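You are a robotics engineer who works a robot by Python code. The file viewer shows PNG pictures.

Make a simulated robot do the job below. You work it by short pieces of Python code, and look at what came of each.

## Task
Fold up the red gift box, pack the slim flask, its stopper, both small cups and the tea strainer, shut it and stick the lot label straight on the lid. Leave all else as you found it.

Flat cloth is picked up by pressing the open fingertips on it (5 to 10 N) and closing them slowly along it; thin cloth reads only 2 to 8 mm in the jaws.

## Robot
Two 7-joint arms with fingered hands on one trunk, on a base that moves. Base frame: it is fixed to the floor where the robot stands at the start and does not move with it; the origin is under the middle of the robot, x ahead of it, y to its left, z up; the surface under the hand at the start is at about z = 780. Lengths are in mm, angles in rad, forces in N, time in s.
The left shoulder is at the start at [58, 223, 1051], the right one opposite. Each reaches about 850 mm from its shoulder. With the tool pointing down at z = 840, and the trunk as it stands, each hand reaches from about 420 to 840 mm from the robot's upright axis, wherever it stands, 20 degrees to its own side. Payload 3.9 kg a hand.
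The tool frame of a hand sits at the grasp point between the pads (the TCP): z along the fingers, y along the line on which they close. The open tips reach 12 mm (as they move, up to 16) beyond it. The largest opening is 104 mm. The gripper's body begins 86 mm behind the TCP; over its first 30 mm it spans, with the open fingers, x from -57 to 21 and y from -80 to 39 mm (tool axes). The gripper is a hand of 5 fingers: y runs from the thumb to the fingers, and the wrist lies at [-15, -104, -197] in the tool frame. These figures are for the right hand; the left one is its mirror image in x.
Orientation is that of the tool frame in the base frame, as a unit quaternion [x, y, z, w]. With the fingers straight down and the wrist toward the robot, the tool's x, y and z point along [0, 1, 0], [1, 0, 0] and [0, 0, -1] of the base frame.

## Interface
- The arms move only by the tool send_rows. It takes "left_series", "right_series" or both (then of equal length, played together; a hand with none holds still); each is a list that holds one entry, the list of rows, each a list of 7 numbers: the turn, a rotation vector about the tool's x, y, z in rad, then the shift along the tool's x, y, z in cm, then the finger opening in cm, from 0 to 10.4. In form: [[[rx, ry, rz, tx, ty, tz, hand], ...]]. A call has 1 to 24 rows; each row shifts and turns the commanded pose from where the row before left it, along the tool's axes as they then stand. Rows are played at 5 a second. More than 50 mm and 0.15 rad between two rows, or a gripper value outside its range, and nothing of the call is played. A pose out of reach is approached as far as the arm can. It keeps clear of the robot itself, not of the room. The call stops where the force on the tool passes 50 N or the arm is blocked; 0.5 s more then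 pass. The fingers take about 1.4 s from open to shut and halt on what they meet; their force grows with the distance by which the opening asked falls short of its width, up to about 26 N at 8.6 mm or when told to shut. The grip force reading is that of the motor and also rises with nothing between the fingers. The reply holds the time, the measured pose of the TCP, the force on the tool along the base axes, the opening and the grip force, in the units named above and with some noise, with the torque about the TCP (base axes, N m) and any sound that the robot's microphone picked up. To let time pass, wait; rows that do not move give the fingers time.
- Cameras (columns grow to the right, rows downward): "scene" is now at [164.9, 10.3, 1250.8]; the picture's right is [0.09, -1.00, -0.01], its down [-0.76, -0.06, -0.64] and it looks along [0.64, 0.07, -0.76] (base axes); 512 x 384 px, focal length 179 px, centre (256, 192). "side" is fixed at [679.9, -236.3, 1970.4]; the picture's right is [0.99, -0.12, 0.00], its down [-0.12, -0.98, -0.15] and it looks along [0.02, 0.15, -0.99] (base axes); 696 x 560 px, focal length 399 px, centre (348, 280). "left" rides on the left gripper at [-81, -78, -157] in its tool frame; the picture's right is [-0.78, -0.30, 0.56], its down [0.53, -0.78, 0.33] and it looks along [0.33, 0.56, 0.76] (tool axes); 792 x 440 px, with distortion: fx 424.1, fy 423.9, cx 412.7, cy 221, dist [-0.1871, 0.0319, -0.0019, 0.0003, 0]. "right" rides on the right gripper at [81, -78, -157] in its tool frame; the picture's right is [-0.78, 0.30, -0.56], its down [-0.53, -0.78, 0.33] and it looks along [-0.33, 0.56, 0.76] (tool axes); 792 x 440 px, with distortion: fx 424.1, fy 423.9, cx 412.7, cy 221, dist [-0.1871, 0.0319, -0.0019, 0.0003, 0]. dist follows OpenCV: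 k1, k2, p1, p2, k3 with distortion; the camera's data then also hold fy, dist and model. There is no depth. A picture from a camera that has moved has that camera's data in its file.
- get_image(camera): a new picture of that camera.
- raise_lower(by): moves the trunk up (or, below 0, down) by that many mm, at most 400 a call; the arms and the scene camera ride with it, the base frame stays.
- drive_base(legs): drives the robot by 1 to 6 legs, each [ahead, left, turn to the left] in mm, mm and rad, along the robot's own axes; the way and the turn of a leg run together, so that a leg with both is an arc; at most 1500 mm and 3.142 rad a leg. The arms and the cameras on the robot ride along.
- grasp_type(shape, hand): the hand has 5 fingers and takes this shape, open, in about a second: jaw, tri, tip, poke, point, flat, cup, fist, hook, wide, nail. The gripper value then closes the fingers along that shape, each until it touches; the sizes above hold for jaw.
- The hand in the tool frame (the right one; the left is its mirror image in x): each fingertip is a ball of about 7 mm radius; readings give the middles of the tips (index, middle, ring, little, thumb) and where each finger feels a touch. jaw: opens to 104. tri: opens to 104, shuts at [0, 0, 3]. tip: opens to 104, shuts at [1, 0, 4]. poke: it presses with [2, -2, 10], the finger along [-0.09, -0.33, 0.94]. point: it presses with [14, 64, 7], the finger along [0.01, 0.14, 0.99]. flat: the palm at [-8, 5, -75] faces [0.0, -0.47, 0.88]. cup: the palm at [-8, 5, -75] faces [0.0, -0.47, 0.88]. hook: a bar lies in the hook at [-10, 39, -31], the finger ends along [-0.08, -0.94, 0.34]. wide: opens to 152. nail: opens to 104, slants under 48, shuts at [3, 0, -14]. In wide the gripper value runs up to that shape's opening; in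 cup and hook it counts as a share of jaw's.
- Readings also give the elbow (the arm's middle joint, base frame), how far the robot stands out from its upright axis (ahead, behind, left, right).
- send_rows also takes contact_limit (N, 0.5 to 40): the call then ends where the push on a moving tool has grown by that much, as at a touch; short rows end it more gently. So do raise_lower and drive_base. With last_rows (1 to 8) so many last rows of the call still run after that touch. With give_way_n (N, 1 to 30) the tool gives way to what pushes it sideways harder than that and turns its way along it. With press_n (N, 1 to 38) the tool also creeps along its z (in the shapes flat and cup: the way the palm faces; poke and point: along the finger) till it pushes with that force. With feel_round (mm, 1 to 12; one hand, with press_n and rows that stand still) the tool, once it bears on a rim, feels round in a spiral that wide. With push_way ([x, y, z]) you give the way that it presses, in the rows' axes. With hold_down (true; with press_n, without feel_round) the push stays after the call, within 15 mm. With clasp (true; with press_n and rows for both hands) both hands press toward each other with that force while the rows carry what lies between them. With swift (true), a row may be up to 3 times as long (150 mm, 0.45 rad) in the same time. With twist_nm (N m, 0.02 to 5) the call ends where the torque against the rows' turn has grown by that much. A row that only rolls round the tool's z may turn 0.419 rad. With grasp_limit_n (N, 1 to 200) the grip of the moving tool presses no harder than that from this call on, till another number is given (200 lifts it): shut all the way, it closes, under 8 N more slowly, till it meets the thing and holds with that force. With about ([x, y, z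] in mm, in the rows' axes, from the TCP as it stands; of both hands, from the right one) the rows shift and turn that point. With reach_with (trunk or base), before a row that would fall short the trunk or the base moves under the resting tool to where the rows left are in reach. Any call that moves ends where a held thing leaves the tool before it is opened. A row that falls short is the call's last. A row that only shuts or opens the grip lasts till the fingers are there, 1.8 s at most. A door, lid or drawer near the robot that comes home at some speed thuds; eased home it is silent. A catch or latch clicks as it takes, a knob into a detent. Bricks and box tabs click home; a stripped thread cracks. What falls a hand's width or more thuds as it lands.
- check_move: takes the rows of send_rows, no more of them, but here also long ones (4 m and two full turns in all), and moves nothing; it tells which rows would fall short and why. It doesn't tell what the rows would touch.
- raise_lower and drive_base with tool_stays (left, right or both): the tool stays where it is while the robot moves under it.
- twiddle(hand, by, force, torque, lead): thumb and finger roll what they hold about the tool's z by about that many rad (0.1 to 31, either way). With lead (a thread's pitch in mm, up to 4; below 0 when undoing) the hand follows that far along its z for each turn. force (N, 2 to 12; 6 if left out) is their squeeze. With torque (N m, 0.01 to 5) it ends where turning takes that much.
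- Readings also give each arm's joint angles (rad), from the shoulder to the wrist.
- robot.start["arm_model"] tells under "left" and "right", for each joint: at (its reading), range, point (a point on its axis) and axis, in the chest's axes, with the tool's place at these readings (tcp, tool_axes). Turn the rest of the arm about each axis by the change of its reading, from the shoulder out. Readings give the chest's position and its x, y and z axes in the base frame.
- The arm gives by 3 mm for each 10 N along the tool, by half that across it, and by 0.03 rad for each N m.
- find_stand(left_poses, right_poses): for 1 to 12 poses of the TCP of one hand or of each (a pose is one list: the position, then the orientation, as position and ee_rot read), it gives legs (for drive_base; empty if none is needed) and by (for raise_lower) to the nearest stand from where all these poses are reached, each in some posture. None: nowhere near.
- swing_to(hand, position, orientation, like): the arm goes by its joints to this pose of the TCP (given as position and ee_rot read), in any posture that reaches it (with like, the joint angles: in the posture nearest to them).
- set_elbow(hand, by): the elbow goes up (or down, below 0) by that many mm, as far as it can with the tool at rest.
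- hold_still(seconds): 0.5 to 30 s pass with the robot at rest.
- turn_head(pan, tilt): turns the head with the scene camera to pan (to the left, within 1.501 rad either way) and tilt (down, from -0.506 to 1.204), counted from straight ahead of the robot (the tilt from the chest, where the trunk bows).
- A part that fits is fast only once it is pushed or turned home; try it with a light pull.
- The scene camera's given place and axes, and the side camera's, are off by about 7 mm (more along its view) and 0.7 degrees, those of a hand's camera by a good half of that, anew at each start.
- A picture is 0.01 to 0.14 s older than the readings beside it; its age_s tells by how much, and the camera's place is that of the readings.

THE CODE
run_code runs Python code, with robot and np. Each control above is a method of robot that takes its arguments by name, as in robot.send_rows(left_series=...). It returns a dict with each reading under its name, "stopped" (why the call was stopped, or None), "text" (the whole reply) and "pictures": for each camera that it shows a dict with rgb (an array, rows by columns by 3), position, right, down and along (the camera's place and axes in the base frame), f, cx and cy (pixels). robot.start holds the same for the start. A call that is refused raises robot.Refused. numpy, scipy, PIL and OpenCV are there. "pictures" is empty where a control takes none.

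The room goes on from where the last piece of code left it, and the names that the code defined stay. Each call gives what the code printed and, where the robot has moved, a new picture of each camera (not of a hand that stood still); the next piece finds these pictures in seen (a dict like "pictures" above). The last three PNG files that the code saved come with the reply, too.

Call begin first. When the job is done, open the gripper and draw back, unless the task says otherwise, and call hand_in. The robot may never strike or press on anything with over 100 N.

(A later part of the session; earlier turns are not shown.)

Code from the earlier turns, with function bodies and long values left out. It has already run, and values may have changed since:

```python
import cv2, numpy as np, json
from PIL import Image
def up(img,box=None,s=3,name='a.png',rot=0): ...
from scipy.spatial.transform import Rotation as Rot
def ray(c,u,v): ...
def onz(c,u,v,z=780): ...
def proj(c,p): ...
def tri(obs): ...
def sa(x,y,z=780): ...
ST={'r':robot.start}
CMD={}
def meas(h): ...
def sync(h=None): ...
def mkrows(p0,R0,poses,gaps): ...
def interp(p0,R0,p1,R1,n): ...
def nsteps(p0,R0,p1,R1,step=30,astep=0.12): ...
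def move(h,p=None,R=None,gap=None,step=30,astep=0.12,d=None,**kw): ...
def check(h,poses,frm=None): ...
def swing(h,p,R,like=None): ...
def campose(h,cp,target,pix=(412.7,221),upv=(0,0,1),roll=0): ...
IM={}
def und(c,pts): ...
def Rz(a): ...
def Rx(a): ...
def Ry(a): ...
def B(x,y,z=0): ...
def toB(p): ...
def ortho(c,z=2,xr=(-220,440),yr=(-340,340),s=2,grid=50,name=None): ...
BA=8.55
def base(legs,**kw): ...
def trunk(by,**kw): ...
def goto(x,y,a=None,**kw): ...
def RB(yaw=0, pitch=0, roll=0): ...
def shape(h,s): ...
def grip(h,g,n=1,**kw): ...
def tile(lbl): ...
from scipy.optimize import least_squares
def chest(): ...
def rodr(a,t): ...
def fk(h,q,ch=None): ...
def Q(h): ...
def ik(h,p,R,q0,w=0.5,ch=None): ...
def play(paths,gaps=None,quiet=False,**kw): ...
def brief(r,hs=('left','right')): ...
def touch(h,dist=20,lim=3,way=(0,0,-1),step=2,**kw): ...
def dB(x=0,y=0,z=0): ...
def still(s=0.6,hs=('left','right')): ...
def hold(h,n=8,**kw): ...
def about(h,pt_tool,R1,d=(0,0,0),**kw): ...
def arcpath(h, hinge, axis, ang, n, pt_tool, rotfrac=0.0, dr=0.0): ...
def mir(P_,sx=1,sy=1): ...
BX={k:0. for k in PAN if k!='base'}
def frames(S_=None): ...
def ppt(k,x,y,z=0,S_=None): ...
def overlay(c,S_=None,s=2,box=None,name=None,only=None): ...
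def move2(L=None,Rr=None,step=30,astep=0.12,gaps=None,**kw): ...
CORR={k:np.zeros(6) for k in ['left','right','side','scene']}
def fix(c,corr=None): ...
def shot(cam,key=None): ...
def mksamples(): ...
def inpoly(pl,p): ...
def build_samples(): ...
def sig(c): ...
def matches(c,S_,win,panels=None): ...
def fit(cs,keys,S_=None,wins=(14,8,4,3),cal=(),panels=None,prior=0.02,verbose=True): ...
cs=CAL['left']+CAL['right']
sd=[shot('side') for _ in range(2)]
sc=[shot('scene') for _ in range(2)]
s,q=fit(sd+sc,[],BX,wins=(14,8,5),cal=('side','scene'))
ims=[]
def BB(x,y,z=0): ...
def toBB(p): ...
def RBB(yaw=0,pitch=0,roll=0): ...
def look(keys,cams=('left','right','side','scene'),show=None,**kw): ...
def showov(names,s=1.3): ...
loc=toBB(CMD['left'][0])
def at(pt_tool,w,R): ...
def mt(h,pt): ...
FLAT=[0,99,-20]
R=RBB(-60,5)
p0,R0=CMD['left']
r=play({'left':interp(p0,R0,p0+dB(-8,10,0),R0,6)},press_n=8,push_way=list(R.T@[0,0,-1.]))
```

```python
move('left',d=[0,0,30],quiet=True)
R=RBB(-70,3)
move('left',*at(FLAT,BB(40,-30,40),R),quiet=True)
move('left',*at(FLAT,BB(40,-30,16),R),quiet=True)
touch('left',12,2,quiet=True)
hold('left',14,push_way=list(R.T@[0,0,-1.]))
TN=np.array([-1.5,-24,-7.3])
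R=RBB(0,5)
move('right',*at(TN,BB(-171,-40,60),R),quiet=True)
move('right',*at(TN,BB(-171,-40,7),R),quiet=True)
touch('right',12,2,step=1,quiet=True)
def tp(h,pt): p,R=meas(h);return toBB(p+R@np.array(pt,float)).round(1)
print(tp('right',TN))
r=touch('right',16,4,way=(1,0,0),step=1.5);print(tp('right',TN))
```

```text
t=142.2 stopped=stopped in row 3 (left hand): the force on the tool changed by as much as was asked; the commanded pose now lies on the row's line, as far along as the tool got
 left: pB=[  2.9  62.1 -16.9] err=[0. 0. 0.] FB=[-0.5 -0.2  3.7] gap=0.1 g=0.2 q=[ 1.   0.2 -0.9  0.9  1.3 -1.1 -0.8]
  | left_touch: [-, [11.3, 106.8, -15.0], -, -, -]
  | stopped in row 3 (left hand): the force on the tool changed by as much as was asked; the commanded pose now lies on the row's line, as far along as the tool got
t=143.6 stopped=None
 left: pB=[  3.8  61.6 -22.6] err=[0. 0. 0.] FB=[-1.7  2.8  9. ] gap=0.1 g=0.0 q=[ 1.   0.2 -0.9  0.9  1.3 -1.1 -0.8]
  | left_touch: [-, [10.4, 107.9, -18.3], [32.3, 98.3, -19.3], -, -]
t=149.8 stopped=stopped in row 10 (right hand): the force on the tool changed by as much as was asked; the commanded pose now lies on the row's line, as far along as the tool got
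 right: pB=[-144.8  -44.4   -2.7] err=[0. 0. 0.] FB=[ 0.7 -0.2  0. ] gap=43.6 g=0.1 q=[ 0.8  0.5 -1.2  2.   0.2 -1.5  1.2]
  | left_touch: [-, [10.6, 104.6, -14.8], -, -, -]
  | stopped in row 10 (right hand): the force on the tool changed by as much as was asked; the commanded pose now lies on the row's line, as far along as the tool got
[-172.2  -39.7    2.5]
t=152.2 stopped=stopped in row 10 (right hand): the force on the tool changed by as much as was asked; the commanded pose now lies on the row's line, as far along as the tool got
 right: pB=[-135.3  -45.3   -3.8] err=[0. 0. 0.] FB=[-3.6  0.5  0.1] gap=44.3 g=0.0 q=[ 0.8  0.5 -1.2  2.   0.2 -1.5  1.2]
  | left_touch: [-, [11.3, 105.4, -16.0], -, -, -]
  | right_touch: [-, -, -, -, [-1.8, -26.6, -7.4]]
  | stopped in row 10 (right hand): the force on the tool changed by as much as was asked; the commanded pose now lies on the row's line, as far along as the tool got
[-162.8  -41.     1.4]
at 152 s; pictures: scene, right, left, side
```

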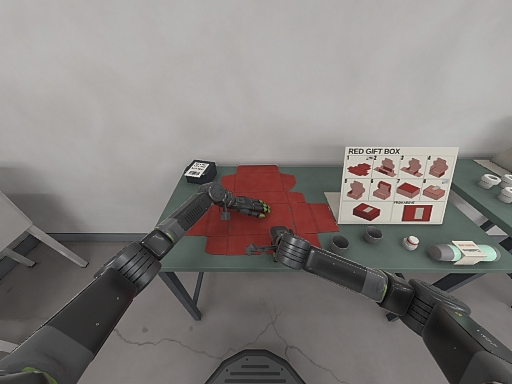

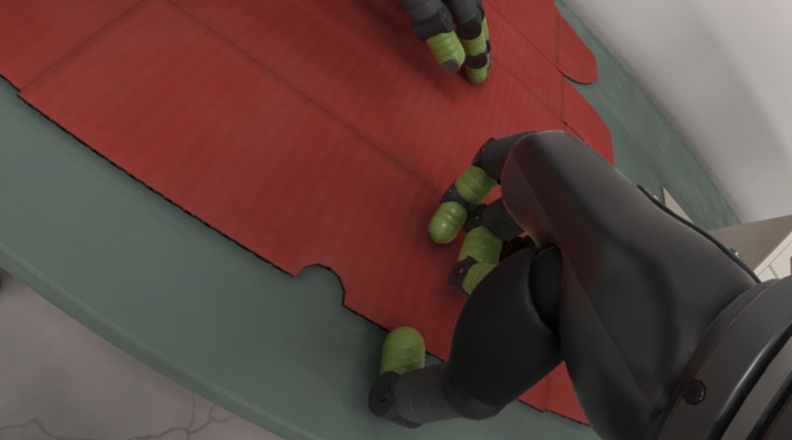

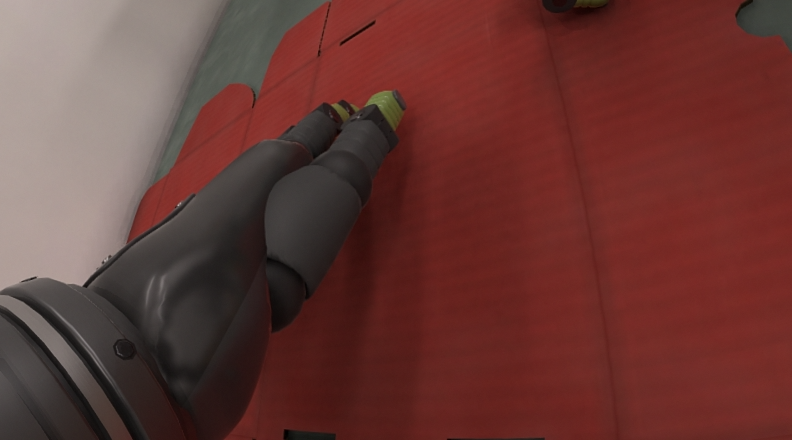

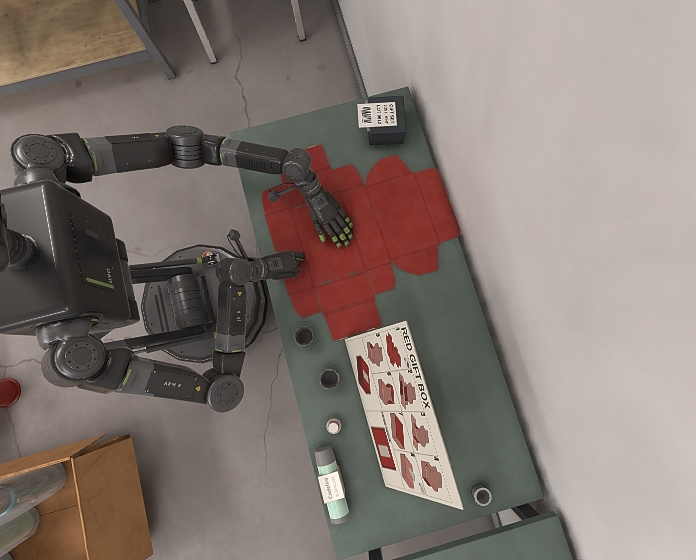

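```python
def hold(h,n=8,rows=8,way=(0,0,-1.),**kw):
    sync(h);return play({h:[CMD[h]]*rows},press_n=n,hold_down=True,push_way=list(CMD[h][1].T@dB(*way)),**kw)
hold('left',16,12)
still()
```

```text
t=154.8 stopped=None
 left: pB=[  4.3  58.9 -23.8] err=[0. 0. 0.] FB=[ 0.4  0.4 15.6] gap=96.0 g=0.1 q=[ 1.   0.2 -0.9  0.9  1.3 -1.  -0.9]
  | left_touch: [-, [11.2, 106.0, -17.4], -, -, -]
  | right_touch: [-, -, -, -, [-1.6, -25.5, -7.3]]
t=155.4 stopped=None
 left: pB=[  4.5  58.9 -23.4] err=[ 0.2 -0.   0.4] FB=[-1.  -0.8 17.1] gap=96.0 g=0.1 q=[ 1.   0.2 -0.9  0.9  1.3 -1.  -0.9]
 right: pB=[-135.8  -45.1   -3.9] err=[-0.5  0.2 -0.1] FB=[-2.9 -0.7  0.2] gap=44.3 g=0.1 q=[ 0.8  0.5 -1.2  2.   0.2 -1.5  1.2]
  | left_touch: [-, [9.8, 105.2, -16.0], -, -, -]
  | right_touch: [-, -, -, -, [-2.4, -26.4, -7.8]]
at 155 s; pictures: scene, side
```

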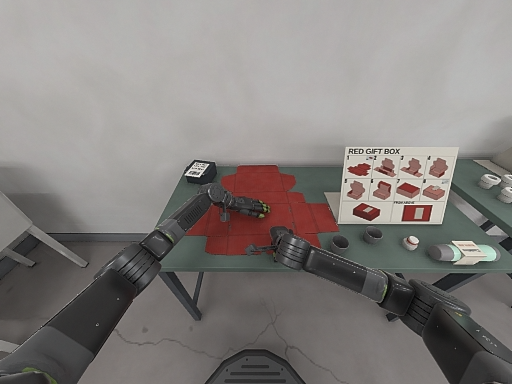

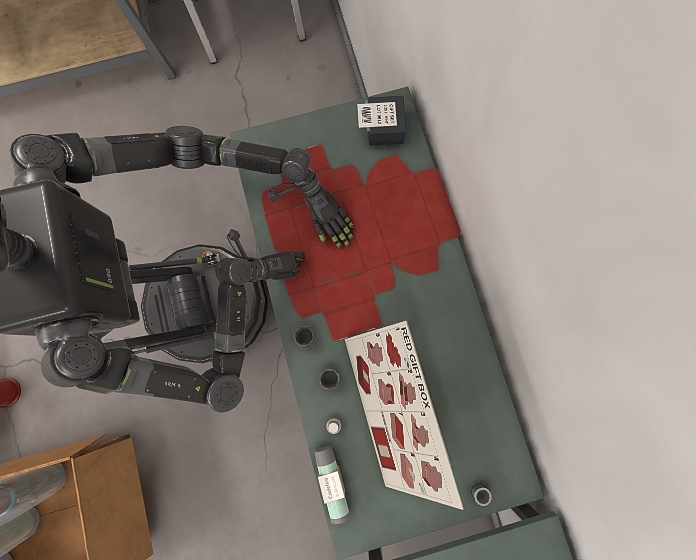

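```python
def hingearc(h,pt,R,H,axis,e0,rad,angs,Rs=None):
    # point pt (tool) on circle about box-local hinge point H; e0 unit direction at angle 0
    out=[]
    for i,(a,r_) in enumerate(zip(angs,np.broadcast_to(rad,len(angs)))):
        w=np.array(H,float)+rodr(np.array(axis,float),np.radians(a))@np.array(e0,float)*r_
        out.append(at(pt,BB(*w),R if Rs is None else Rs[i]))
    return out
angs=[0,2,5,9,14,20,25,30,30,30]
ps=hingearc('right',TN,RBB(0,5),(-81.5,-41,1.6),(0,1,0),(-1,0,0),[79.3,79,78.7,78.5,78.3,78,78,78,78,78],angs)
r=play({'right':ps});print(tp('right',TN))
look(['x','y','a','F'],S_={**BX,'F':20},show=['right'],wins=(30,14,6,3));
```

```text
t=157.6 stopped=None
 right: pB=[-121.5  -43.    34.6] err=[ 0.   1.9 -0.8] FB=[-0.2  0.   0. ] gap=44.3 g=0.0 q=[ 0.9  0.5 -1.1  2.   0.3 -1.5  1.1]
  | left_touch: [-, [9.6, 106.0, -16.2], -, -, -]
[-148.9  -38.9   39.8]
fit {'x': 1.5, 'y': 0.6, 'a': 2.3, 'F': -1.7} med 0.24 {'F': 88, 'lid': 16, 'T': 119, 'eKR': 49, 'dR': 105, 'eFR': 23, 'K': 6, 'eFL': 36, 'eKL': 16, 'tL': 3, 'iL': 30, 'dL': 45, 'tR': 4, 'iR': 83, 'SR': 3} {}
at 158 s; pictures: scene, right, side, a.png
```

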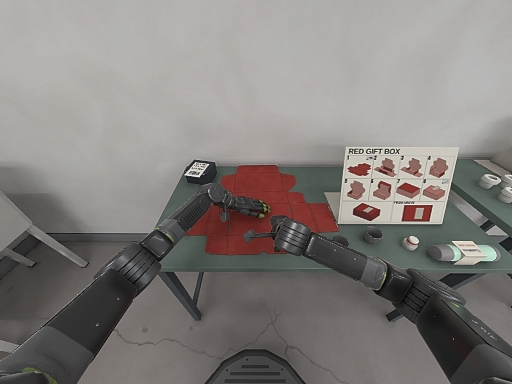

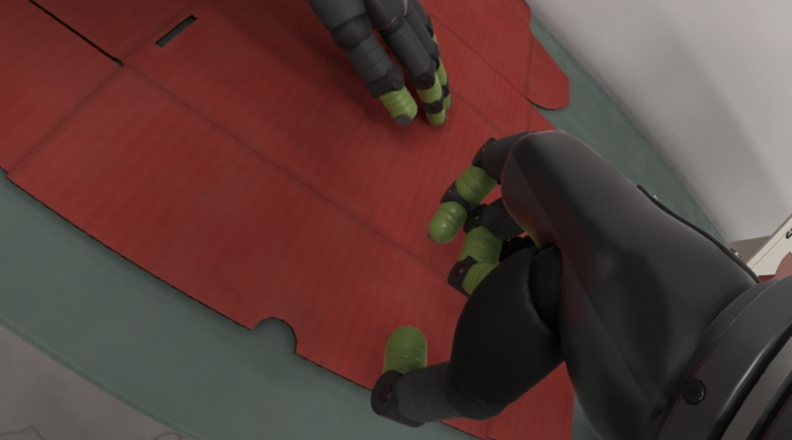

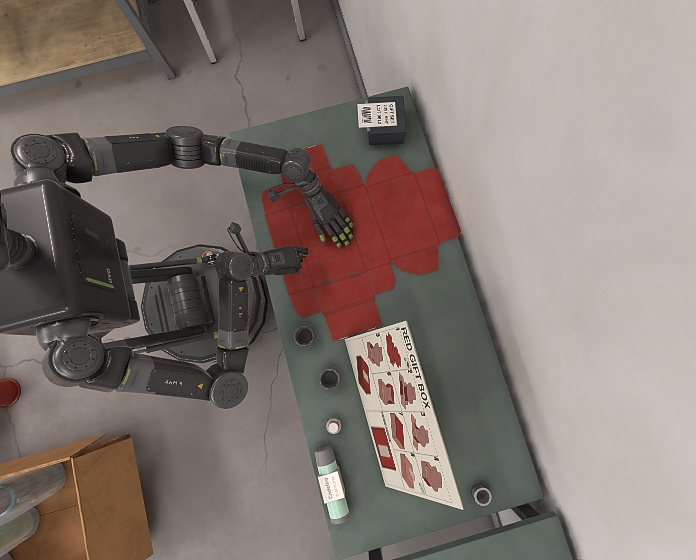

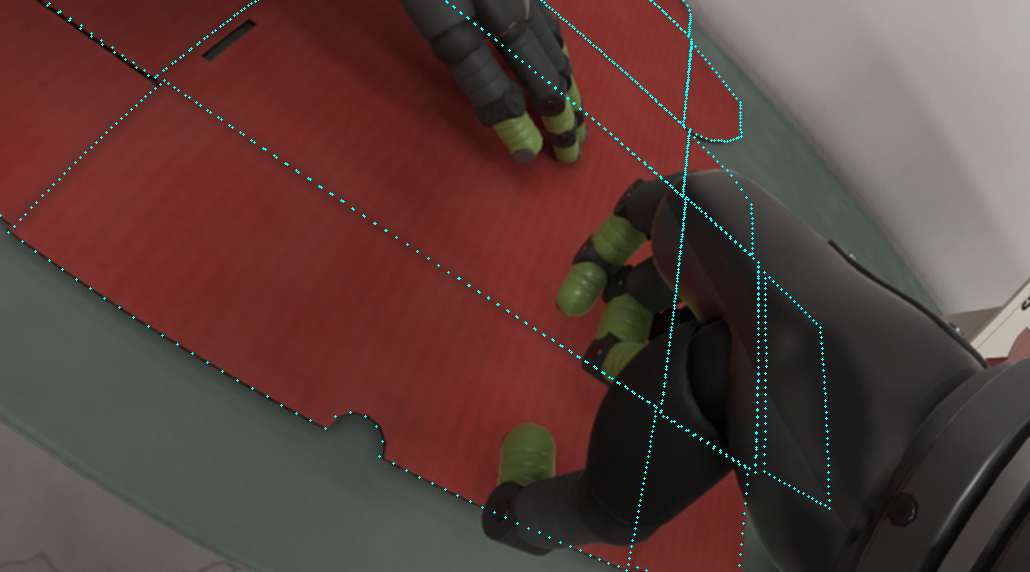

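```python
BX['F']=0
sync()
move2((CMD['left'][0]+[0,0,70],None),(CMD['right'][0]+[0,0,70],None),step=15,quiet=True)
shape('left','jaw');shape('right','jaw')
move2((B(-120,200,180),RB(-40,10)),(B(-170,-200,170),RB(10,10)),quiet=True)
V=[]
for p,R in [(B(-170,-330,150),RB(10,5)),(B(-175,-480,150),RB(0,5)),(B(-190,-640,160),RB(-10,5))]:
    print(check('right',[(p,R)]).split('\n')[0])
    r=move('right',p,R,quiet=True);robot.hold_still(seconds=0.5);V.append(shot('right'))
ims=[ortho(c,z=0,xr=(-230,10),yr=(-850,-200),s=2) for c in V]
Image.fromarray(np.vstack([cv2.resize(c['rgb'],None,fx=1.5,fy=1.5,interpolation=cv2.INTER_CUBIC) for c in V])).save('a.png')
```

```text
every row is in reach
every row is in reach
every row is in reach
at 171 s; pictures: scene, right, left, side, a.png
```

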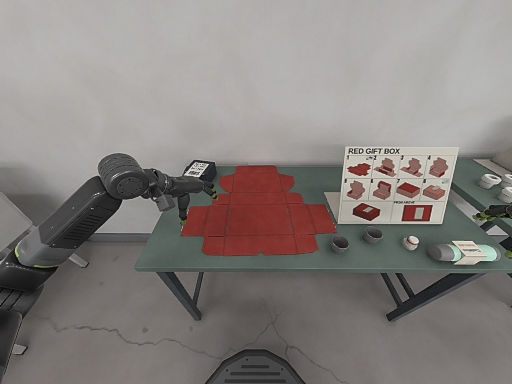

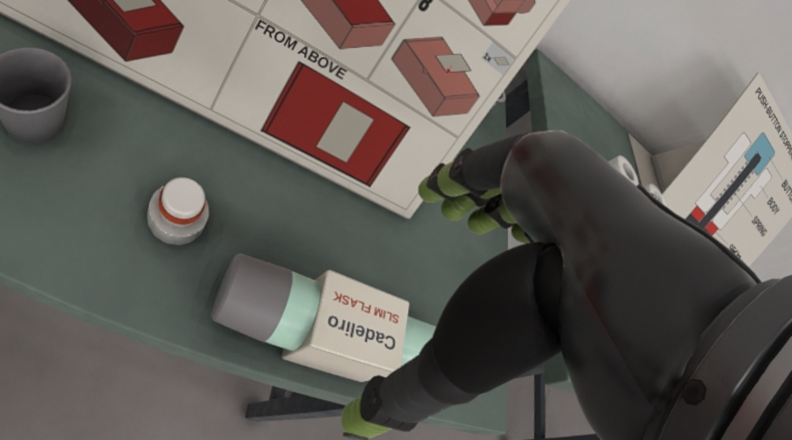

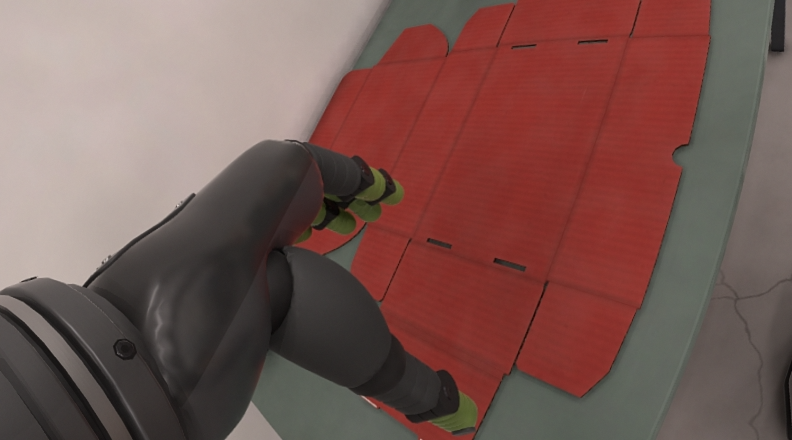

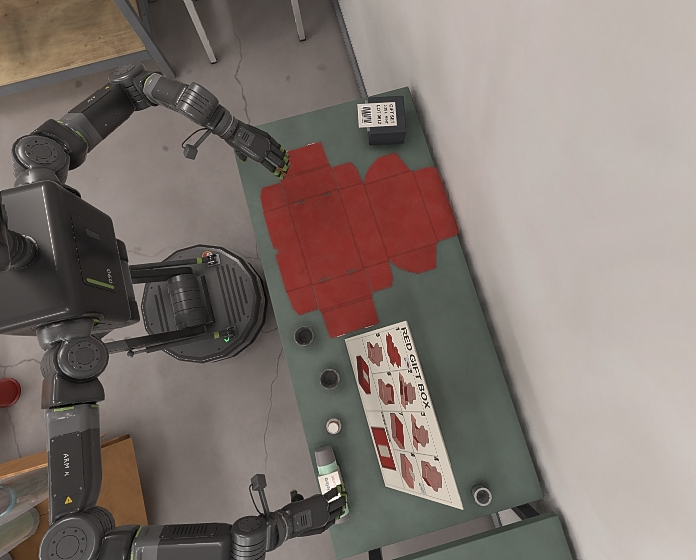

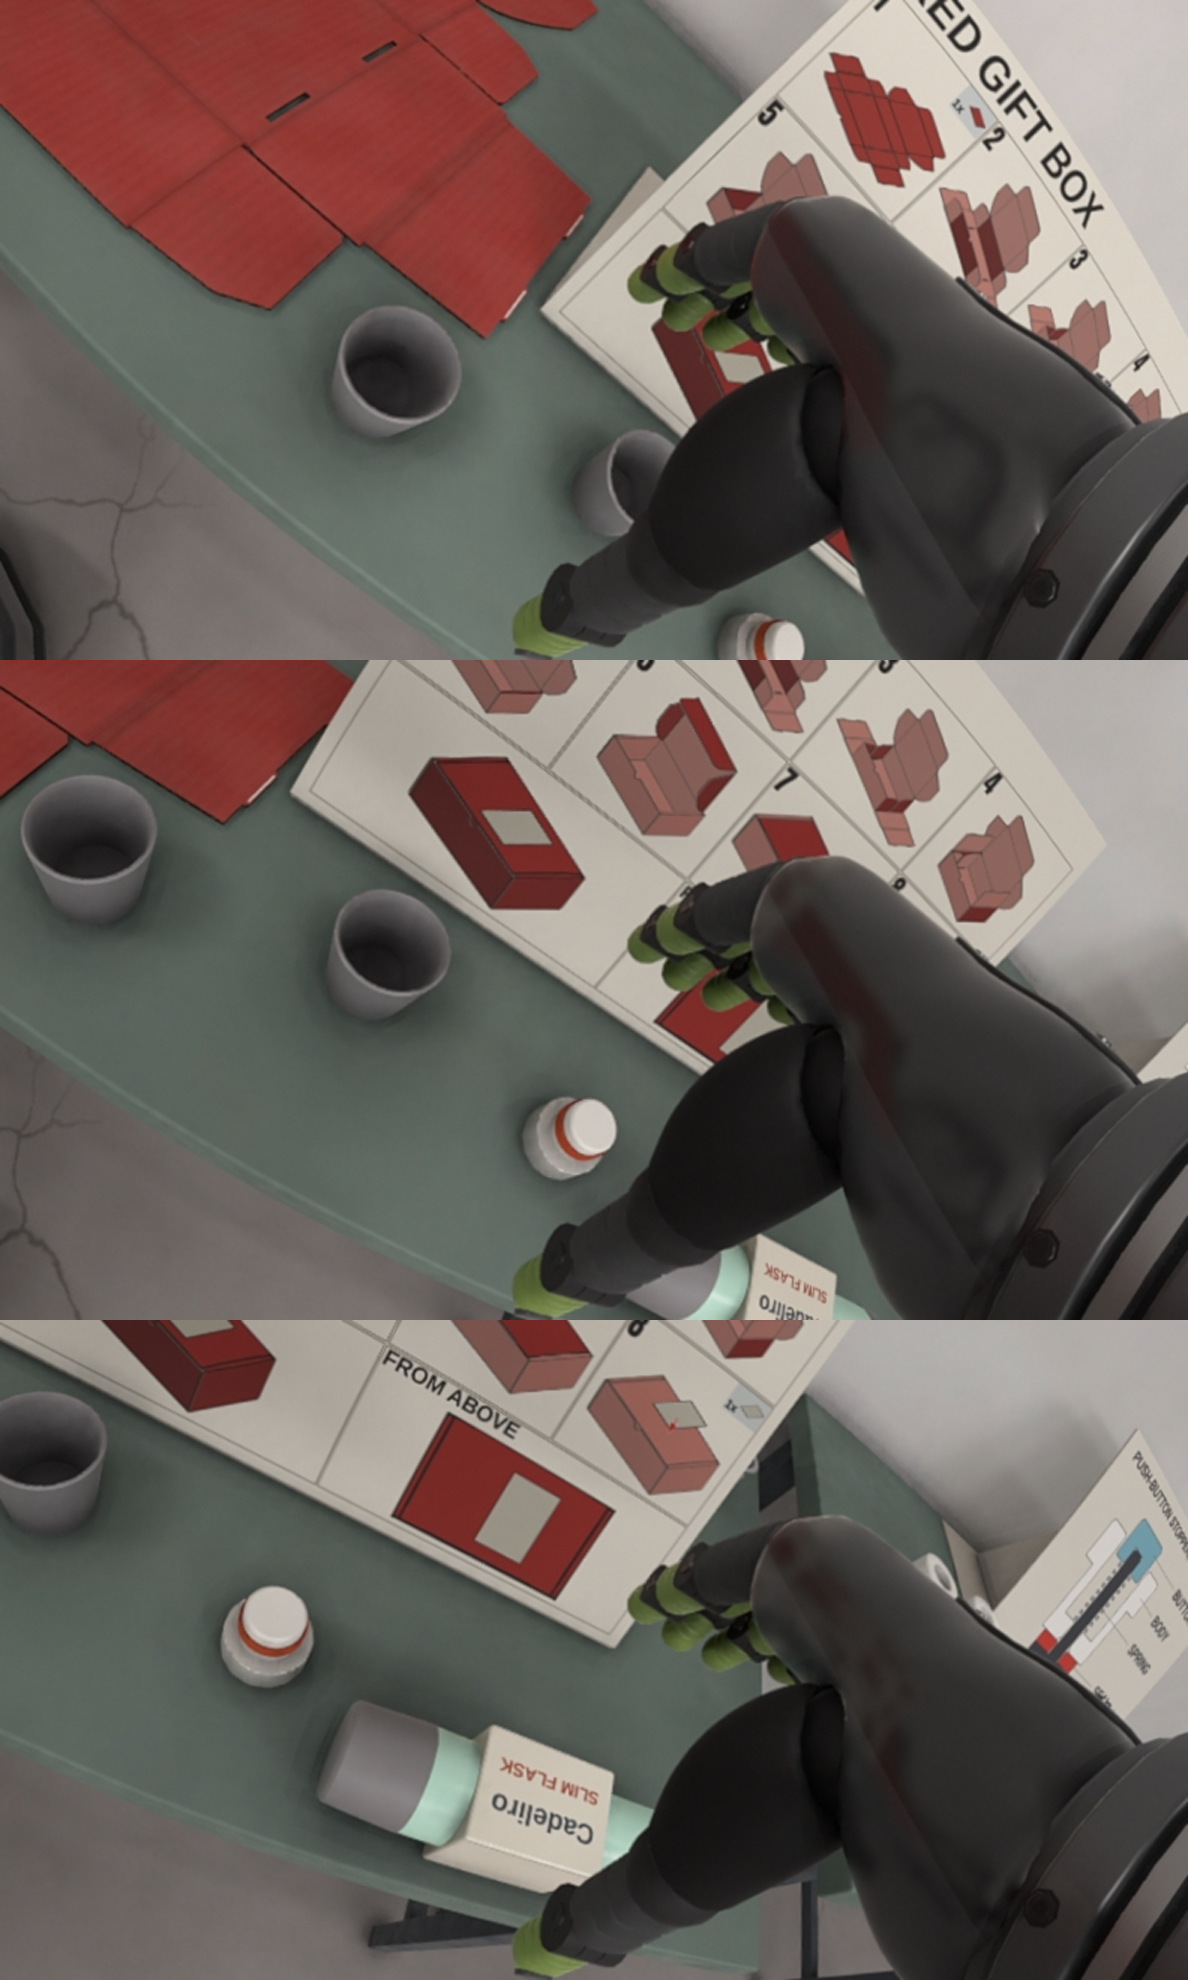

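```python
look(['x','y','a'],wins=(30,14,6,3))
def px(i,x,y): return (V[i],x/1.5-.17,(y-660*i)/1.5-.17)
def fitcirc(obs,z0,guess):
    # obs: list of (cam,u,v) on a horizontal circle
    def f(x): return [np.linalg.norm(onz(c,u,v,780+x[2])[:2]-x[:2])-x[3] for c,u,v in obs]
    s=least_squares(f,[*B(*guess)[:2],z0,25]);return toB([*s.x[:2],780+s.x[2]]).round(1),s.x[3].round(1),abs(s.fun).max().round(1)
print('cup1',fitcirc([px(0,339,358),px(0,392,305),px(0,462,376),px(0,408,427),px(0,440,324),px(0,360,408),px(1,21,830),px(1,90,774),px(1,157,828),px(1,90,884),px(1,40,792),px(1,140,866)],50,(-130,-274)))
print('cup2',fitcirc([px(1,336,935),px(1,385,889),px(1,451,950),px(1,402,994),px(1,432,907),px(1,355,978),px(2,107,1440),px(2,52,1391),px(2,48,1486),px(2,88,1470),px(2,90,1404)],50,(-90,-409)))
for n,o in dict(stoptop=[px(1,592,1125),px(2,276,1614)],slvA=[px(1,759,1238),px(2,493,1726)],slvB=[px(1,836,1277),px(2,614,1772)],cardTR=[px(1,1106,838),(IM['card0']|{'name':'right'},1219/3,131/3)],cardBL=[px(0,542,310),px(1,290,792)]).items():
    p_,e=tri([(fix(c),u,v) for c,u,v in o]);print(n,toB(p_),e)
S=IM['side']
for n,(x,y,z) in dict(fl1=(312,1132,28),fl2=(362,1362,28),slv1=(295,1218,57),slv2=(353,1203,57),slv3=(374,1283,57),slv4=(313,1299,57),strn=(788,1278,50),tabNL=(31,188,0),tabFL=(567,50,0),tabFR=(970,1285,0),tabNR=(350,1465,0),cardTL=(558,753,290)).items():
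    print(n,toB(sa(x,y,780+z)))
```

```text
fit {'x': -1.8, 'y': 9.5, 'a': 1.7} med 0.14 {'F': 120, 'lid': 9, 'T': 124, 'eFL': 54, 'eKL': 32, 'SL': 3, 'tL': 4, 'iL': 72, 'dL': 58, 'eFR': 43, 'eKR': 39, 'dR': 78, 'tR': 3, 'iR': 81, 'SR': 1} {}
cup1 (array([-140.1, -269.9,   48.3]), np.float64(27.8), np.float64(0.6))
cup2 (array([ -96.7, -401.9,   42.7]), np.float64(28.2), np.float64(1.7))
stoptop [-120.2  -533.51   32.73] [0.9, 0.9]
slvA [-139.82 -641.77   52.45] [1.6, 1.6]
slvB [-138.23 -711.64   51.47] [1.9, 1.9]
cardTR [ 148.6  -743.48  263.16] [0.3, 0.3]
cardBL [ -34.67 -309.07   12.13] [0.6, 0.6]
fl1 [-162.17 -576.82   28.  ]
fl2 [-170.02 -778.23   28.  ]
slv1 [-191.98 -636.52   57.  ]
slv2 [-138.92 -638.22   57.  ]
slv3 [-138.72 -707.36   57.  ]
slv4 [-194.04 -705.66   57.  ]
strn [ 215.51 -804.06   50.  ]
tabNL [-205.27  421.11    0.  ]
tabFL [390.87 419.35   0.  ]
tabFR [ 385.58 -876.14   -0.  ]
tabNR [-207.33 -869.82    0.  ]
cardTL [ 118.45 -307.62  290.  ]
at 173 s; pictures: none, as the robot has not moved
```

```python
move('right',B(-160,-400,150),RB(0,0),quiet=True)
shape('right','tri')
move('right',B(-140,-270,110),RB(0,0),gap=8.5,quiet=True)
move('right',B(-140,-270,28),step=15,quiet=True)
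r=grip('right',0,1,grasp_limit_n=8);r=grip('right',0,3);print(r['right_fingertips'])
```

```text
t=184.1 stopped=None
 right: pB=[-137.6 -272.2   27.6] err=[ 2.4 -2.2 -0.4] FB=[-0.8 -0.1  1. ] gap=44.5 g=8.0 q=[ 0.6  1.1 -0.8  2.   0.6 -1.2  0.9]
  | right_touch: [[8.1, 23.7, 3.3], [-5.1, 23.5, 3.2], -, -, [2.8, -25.2, 2.3]]
t=184.9 stopped=None
 right: pB=[-137.6 -272.1   27.5] err=[ 2.4 -2.1 -0.5] FB=[-0.1 -0.6 -1. ] gap=43.2 g=7.8 q=[ 0.6  1.1 -0.8  2.   0.6 -1.2  0.9]
  | right_touch: [[7.5, 23.8, 3.1], [-5.6, 23.1, 3.5], -, -, [1.0, -25.6, 2.3]]
[[8.2, 29.6, 4.5], [-9.1, 26.9, 4.3], [-24.2, -7.4, -62.9], [-35.6, -7.1, -67.7], [-0.5, -30.0, 2.6]]
at 185 s; pictures: scene, right, side
```

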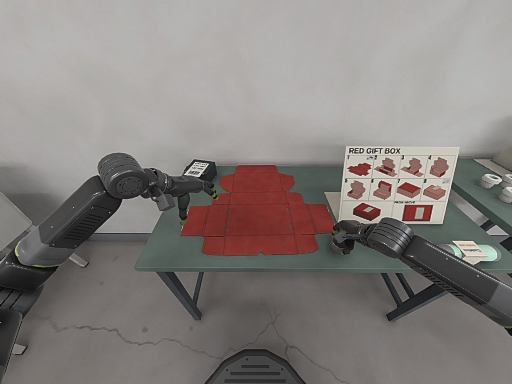

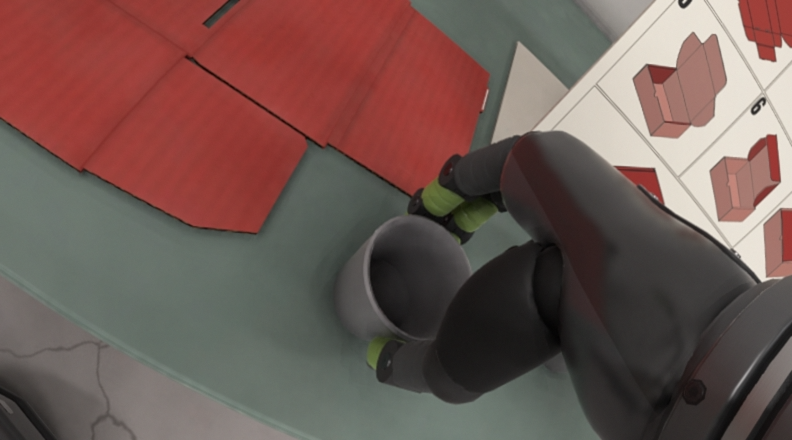

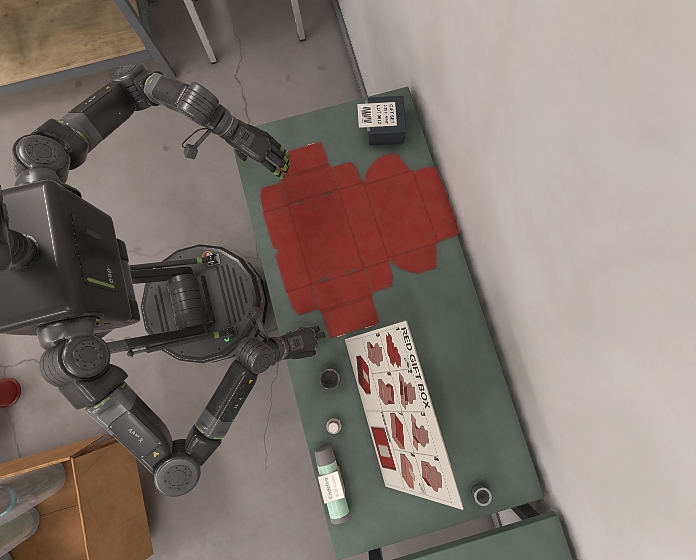

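```python
sync('right')
move('right',d=[0,0,70],step=12)
move('right',B(-162,-465,98),step=20,quiet=True)
move('right',B(-162,-465,36),step=12)
touch('right',14,2,step=1.5)
```

```text
t=186.8 stopped=None
 right: pB=[-138.3 -271.6   97.5] err=[-0.7  0.5  0. ] FB=[ 1.   0.2 -0.4] gap=43.1 g=7.8 q=[ 0.7  1.1 -0.7  2.1  0.8 -1.3  0.8]
  | right_touch: [[8.7, 24.2, 3.5], [-6.1, 23.5, 3.0], -, -, [1.6, -24.5, 1.6]]
t=191.6 stopped=None
 right: pB=[-162.5 -464.4   37. ] err=[-0.5  0.6  1. ] FB=[-0.1 -0.3  0.1] gap=43.3 g=7.8 q=[ 0.4  1.5 -0.7  1.8  1.2 -0.6  0.4]
  | right_touch: [[8.3, 24.6, 3.1], [-4.9, 22.5, 3.0], -, -, [0.9, -24.1, 1.4]]
t=194.3 stopped=stopped in row 10 (right hand): the force on the tool changed by as much as was asked; the commanded pose now lies on the row's line, as far along as the tool got
 right: pB=[-161.2 -463.1   26.6] err=[0. 0. 0.] FB=[-0.3  0.2  0.1] gap=43.5 g=8.2 q=[ 0.4  1.5 -0.7  1.8  1.2 -0.6  0.4]
  | right_touch: [[8.7, 25.2, 3.6], [-5.0, 23.1, 3.0], -, -, [2.7, -24.1, 1.9]]
  | stopped in row 10 (right hand): the force on the tool changed by as much as was asked; the commanded pose now lies on the row's line, as far along as the tool got
at 194 s; pictures: scene, right, side
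```

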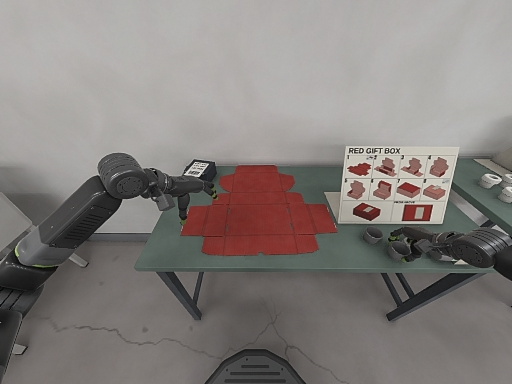

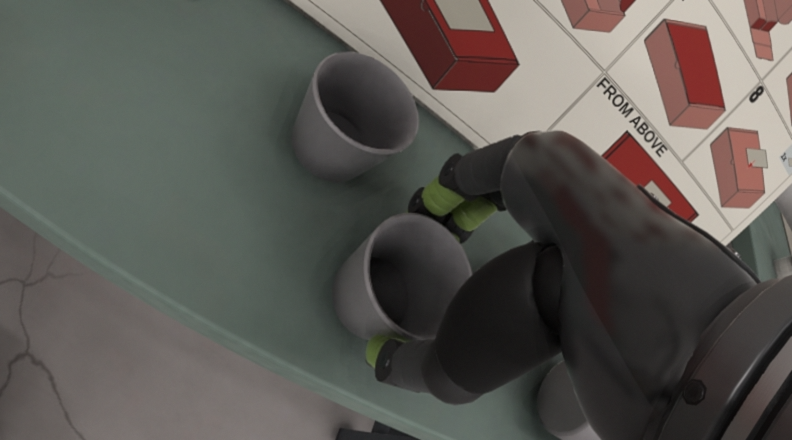

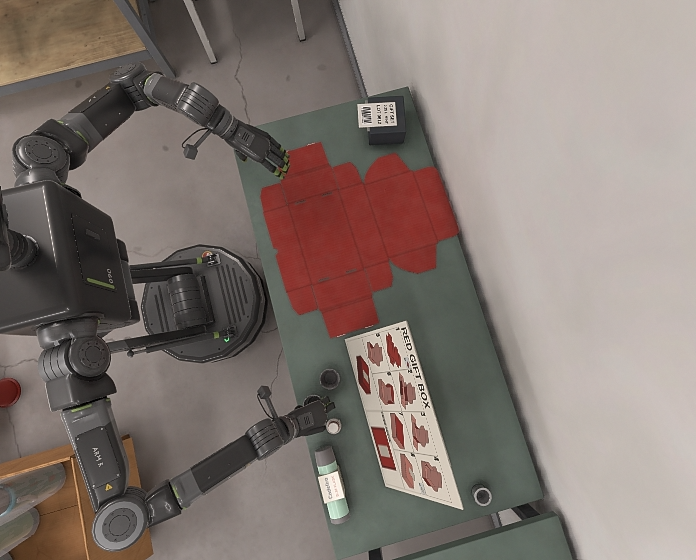

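```python
grip('right',7.2,4,quiet=True)
move('right',d=[0,0,100],step=15,quiet=True)
move('right',B(-150,-200,150),RB(20,0),quiet=True)
shape('right','flat');shape('left','flat')
RL=RBB(-25,5);RR=RBB(25,5)
move2(at(FLAT,BB(50,100,70),RL),at(FLAT,BB(50,-100,70),RR),quiet=True)
move2(at(FLAT,BB(50,100,16),RL),at(FLAT,BB(50,-100,16),RR),step=15)
for h in ['left','right']:
    touch(h,12,1.5,quiet=True);move(h,d=[0,0,-3],quiet=True)
r=still();print(r['left_fingertips'],r['right_fingertips'])
move2((CMD['left'][0]+dB(-25,5,0),None),(CMD['right'][0]+dB(-25,5,0),None),step=4)
r=still();print(r['left_fingertips'],r['right_fingertips'])
look(['x','y','a'],wins=(40,20,8,3));
```

```text
t=205.8 stopped=None
 left: pB=[-46.7 150.4 -16.8] err=[-2.9  1.1 -4.2] FB=[-0.7  1.2  2.5] gap=0.0 g=0.0 q=[ 0.8  0.5 -0.9  1.6  0.6 -1.1  0.4]
 right: pB=[ -38.9 -132.3  -14. ] err=[-3.5  0.2 -1.4] FB=[ 0.1 -0.   0.6] gap=0.0 g=0.1 q=[ 0.8  0.6 -0.9  1.6  0.7 -1.   0.3]
  | left_touch: [-, [10.3, 107.2, -15.7], -, -, -]
t=206.9 stopped=stopped in row 3 (left hand): the force on the tool changed by as much as was asked; the commanded pose now lies on the row's line, as far along as the tool got
 left: pB=[-46.6 150.6 -16.6] err=[0. 0. 0.] FB=[-0.  -0.2  2.5] gap=0.0 g=0.0 q=[ 0.8  0.5 -0.9  1.6  0.6 -1.1  0.4]
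  | left_touch: [-, [10.0, 106.9, -15.1], -, -, -]
  | stopped in row 3 (left hand): the force on the tool changed by as much as was asked; the commanded pose now lies on the row's line, as far along as the tool got
t=209.3 stopped=stopped in row 6 (right hand): the force on the tool changed by as much as was asked; the commanded pose now lies on the row's line, as far along as the tool got
 right: pB=[ -38.5 -131.9  -20. ] err=[0. 0. 0.] FB=[ 0.3 -0.9  1.7] gap=0.0 g=0.1 q=[ 0.8  0.6 -0.9  1.6  0.7 -0.9  0.3]
  | left_touch: [-, [10.2, 103.7, -12.8], -, -, -]
  | right_touch: [-, [-11.1, 105.8, -14.1], -, -, -]
  | stopped in row 6 (right hand): the force on the tool changed by as much as was asked; the commanded pose now lies on the row's line, as far along as the tool got
t=210.7 stopped=None
 left: pB=[-45.  151.2 -16.1] err=[1.6 0.7 3.5] FB=[ 0.7 -1.   2.7] gap=0.0 g=0.1 q=[ 0.8  0.5 -0.9  1.6  0.6 -1.1  0.4]
 right: pB=[ -38.1 -131.9  -22.2] err=[ 0.4 -0.1  0.8] FB=[0.  0.1 2.9] gap=0.0 g=0.0 q=[ 0.8  0.6 -0.9  1.6  0.7 -0.9  0.3]
  | left_touch: [-, [10.3, 104.8, -14.5], -, -, -]
  | right_touch: [-, [-11.4, 106.3, -15.3], -, -, -]
[[-11.2, 96.1, -25.3], [11.7, 106.1, -18.8], [32.9, 98.5, -24.6], [53.9, 73.9, -32.8], [-40.5, 56.1, -45.3]] [[12.1, 95.7, -23.9], [-11.3, 107.5, -20.2], [-33.6, 96.5, -23.8], [-55.1, 75.7, -35.6], [41.5, 57.4, -47.2]]
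t=212.6 stopped=None
 left: pB=[-70.5 156.1 -17. ] err=[1.1 0.5 2.6] FB=[ 0.8 -0.   1.6] gap=0.0 g=0.1 q=[ 0.7  0.6 -0.9  1.7  0.5 -1.1  0.4]
 right: pB=[ -62.6 -127.8  -21.5] err=[ 0.9 -1.   1.5] FB=[1.1 0.5 4.1] gap=0.0 g=0.0 q=[ 0.7  0.7 -0.9  1.7  0.7 -1.   0.3]
  | left_touch: [-, [11.4, 106.0, -14.1], -, -, -]
  | right_touch: [-, [-10.6, 106.3, -15.1], -, -, -]
t=213.2 stopped=None
 left: pB=[-70.4 156.  -17.2] err=[1.2 0.4 2.4] FB=[1.  0.1 2.4] gap=0.0 g=0.0 q=[ 0.7  0.6 -0.9  1.7  0.5 -1.1  0.4]
 right: pB=[ -62.4 -128.   -21.4] err=[ 1.1 -1.1  1.6] FB=[ 1.2 -1.1  3.6] gap=0.0 g=0.1 q=[ 0.7  0.7 -0.9  1.7  0.7 -1.   0.3]
  | left_touch: [-, [11.7, 106.3, -13.7], -, -, -]
  | right_touch: [-, [-11.1, 106.9, -14.3], -, -, -]
[[-11.2, 96.1, -25.3], [11.2, 106.2, -20.8], [32.9, 98.5, -24.6], [54.3, 73.7, -34.3], [-40.5, 56.1, -45.3]] [[12.1, 95.7, -23.9], [-9.5, 105.9, -19.9], [-33.6, 96.5, -23.8], [-55.1, 75.7, -35.6], [41.5, 57.4, -47.2]]
fit {'x': -6.5, 'y': 10.4, 'a': 1.6} med 0.18 {'F': 105, 'T': 118, 'eFL': 31, 'eKL': 34, 'tL': 4, 'dL': 74, 'dR': 78, 'lid': 4, 'iL': 48, 'eFR': 22, 'eKR': 30, 'tR': 3, 'iR': 59, 'SL': 1, 'SR': 1} {}
at 213 s; pictures: scene, right, left, side
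```

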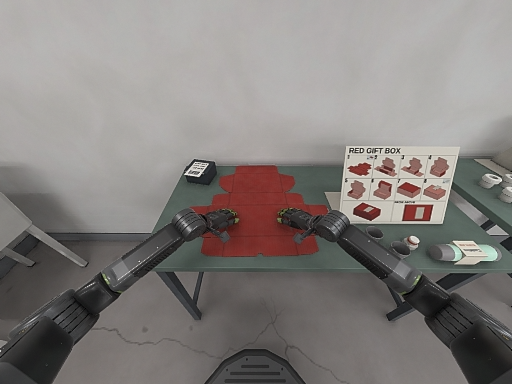

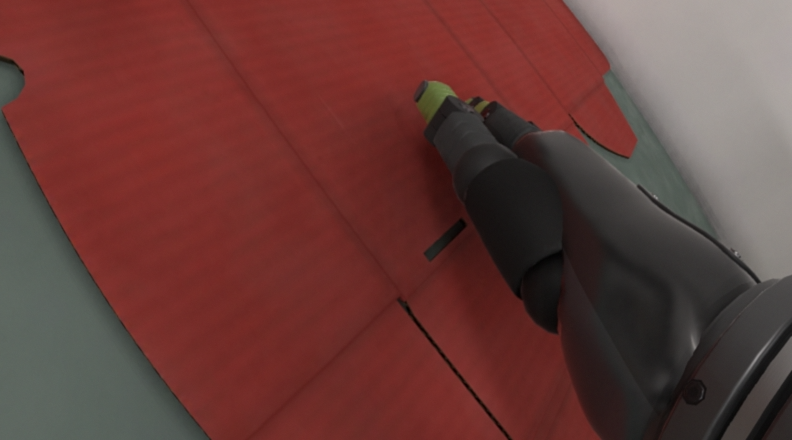

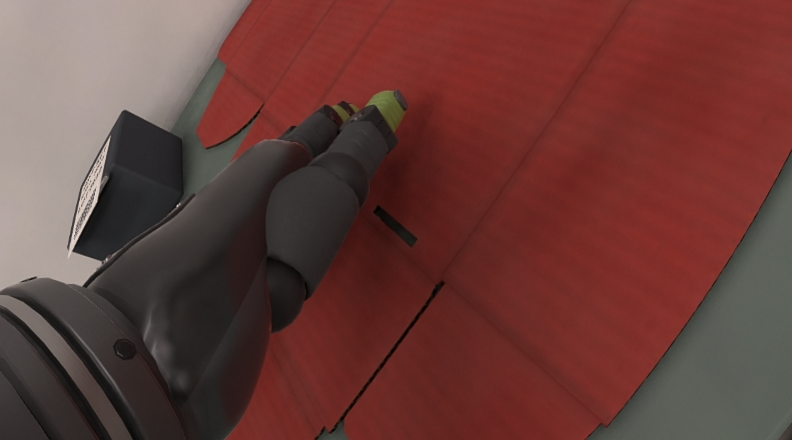

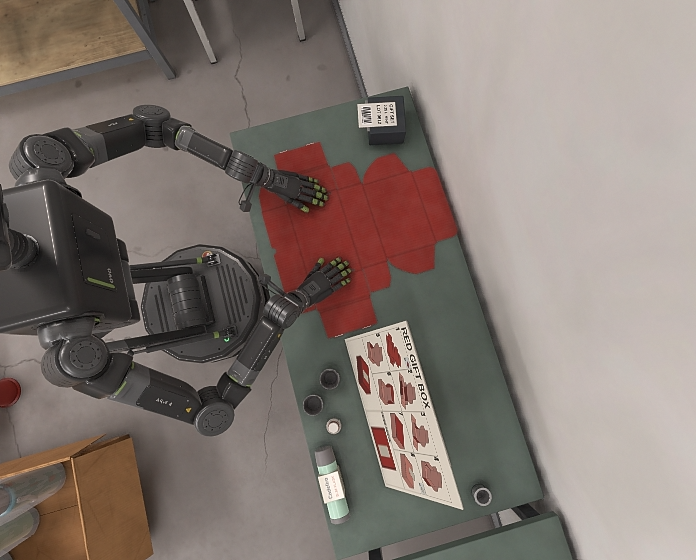

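```python
def settle(*hs):
    ST['r']=robot.hold_still(seconds=0.5)
    for h in hs or ('left','right'): sync(h)
def go(h,p=None,R=None,**kw):
    # move in free air, then correct the leftover error once
    p=CMD[h][0] if p is None else p;R=CMD[h][1] if R is None else R
    r=move(h,p,R,quiet=True,**kw)
    if r.get('bad'): return r
    settle(h)
    if np.linalg.norm(CMD[h][0]-p)>1.3 or Rot.from_matrix(CMD[h][1].T@R).magnitude()>0.012: r=move(h,p,R,quiet=True)
    else: CMD[h]=(np.array(p,float),R)
    return r
move2((CMD['left'][0]+[0,0,70],None),(CMD['right'][0]+[0,0,70],None),step=15,quiet=True)
move2((B(-30,160,120),RB(-10,0)),(B(-30,-150,120),RB(-5,0)),quiet=True)
shape('left','poke');shape('right','poke');settle()
look(['x','y','a'],wins=(20,8,3))
PK=[2,0.3,2.5]
for h,sg,yaw in [('left',1,0),('right',-1,-15)]:
    R=RBB(yaw,0)
    go(h,*at(mt(h,PK),BB(96,sg*235,70),R))
    go(h,*at(mt(h,PK),BB(96,sg*235,18),R),step=15)
    touch(h,16,2,step=1.5);print(tp(h,mt(h,PK)))
```

```text
fit {'x': -6.6, 'y': 10.5, 'a': 1.5} med 0.18 {'F': 69, 'T': 111, 'eKL': 27, 'iL': 64, 'dL': 59, 'lid': 6, 'eKR': 40, 'SR': 4, 'tR': 6, 'iR': 80, 'dR': 63, 'eFL': 34, 'tL': 5, 'eFR': 30, 'SL': 1} {}
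t=226.1 stopped=stopped in row 9 (left hand): the force on the tool changed by as much as was asked; the commanded pose now lies on the row's line, as far along as the tool got
 left: pB=[ 85.7 252.1  12.4] err=[0. 0. 0.] FB=[-0.3  0.1  0.7] gap=0.0 g=0.1 q=[ 1.   0.4 -0.8  1.   0.6 -1.1  0.4]
  | left_touch: [[-5.2, 2.6, 10.8], -, -, -, -]
  | stopped in row 9 (left hand): the force on the tool changed by as much as was asked; the commanded pose now lies on the row's line, as far along as the tool got
[ 98.9 237.1   9.9]
t=233.8 stopped=stopped in row 9 (right hand): the force on the tool changed by as much as was asked; the commanded pose now lies on the row's line, as far along as the tool got
 right: pB=[  95.9 -224.    11. ] err=[0. 0. 0.] FB=[ 0.2 -0.7  0.8] gap=0.0 g=0.1 q=[ 1.1  0.4 -0.8  1.   0.4 -1.1  0.7]
  | right_touch: [[4.4, 4.0, 11.0], -, -, -, -]
  | stopped in row 9 (right hand): the force on the tool changed by as much as was asked; the commanded pose now lies on the row's line, as far along as the tool got
[  97.1 -235.3    8.5]
at 234 s; pictures: scene, right, left, side
```

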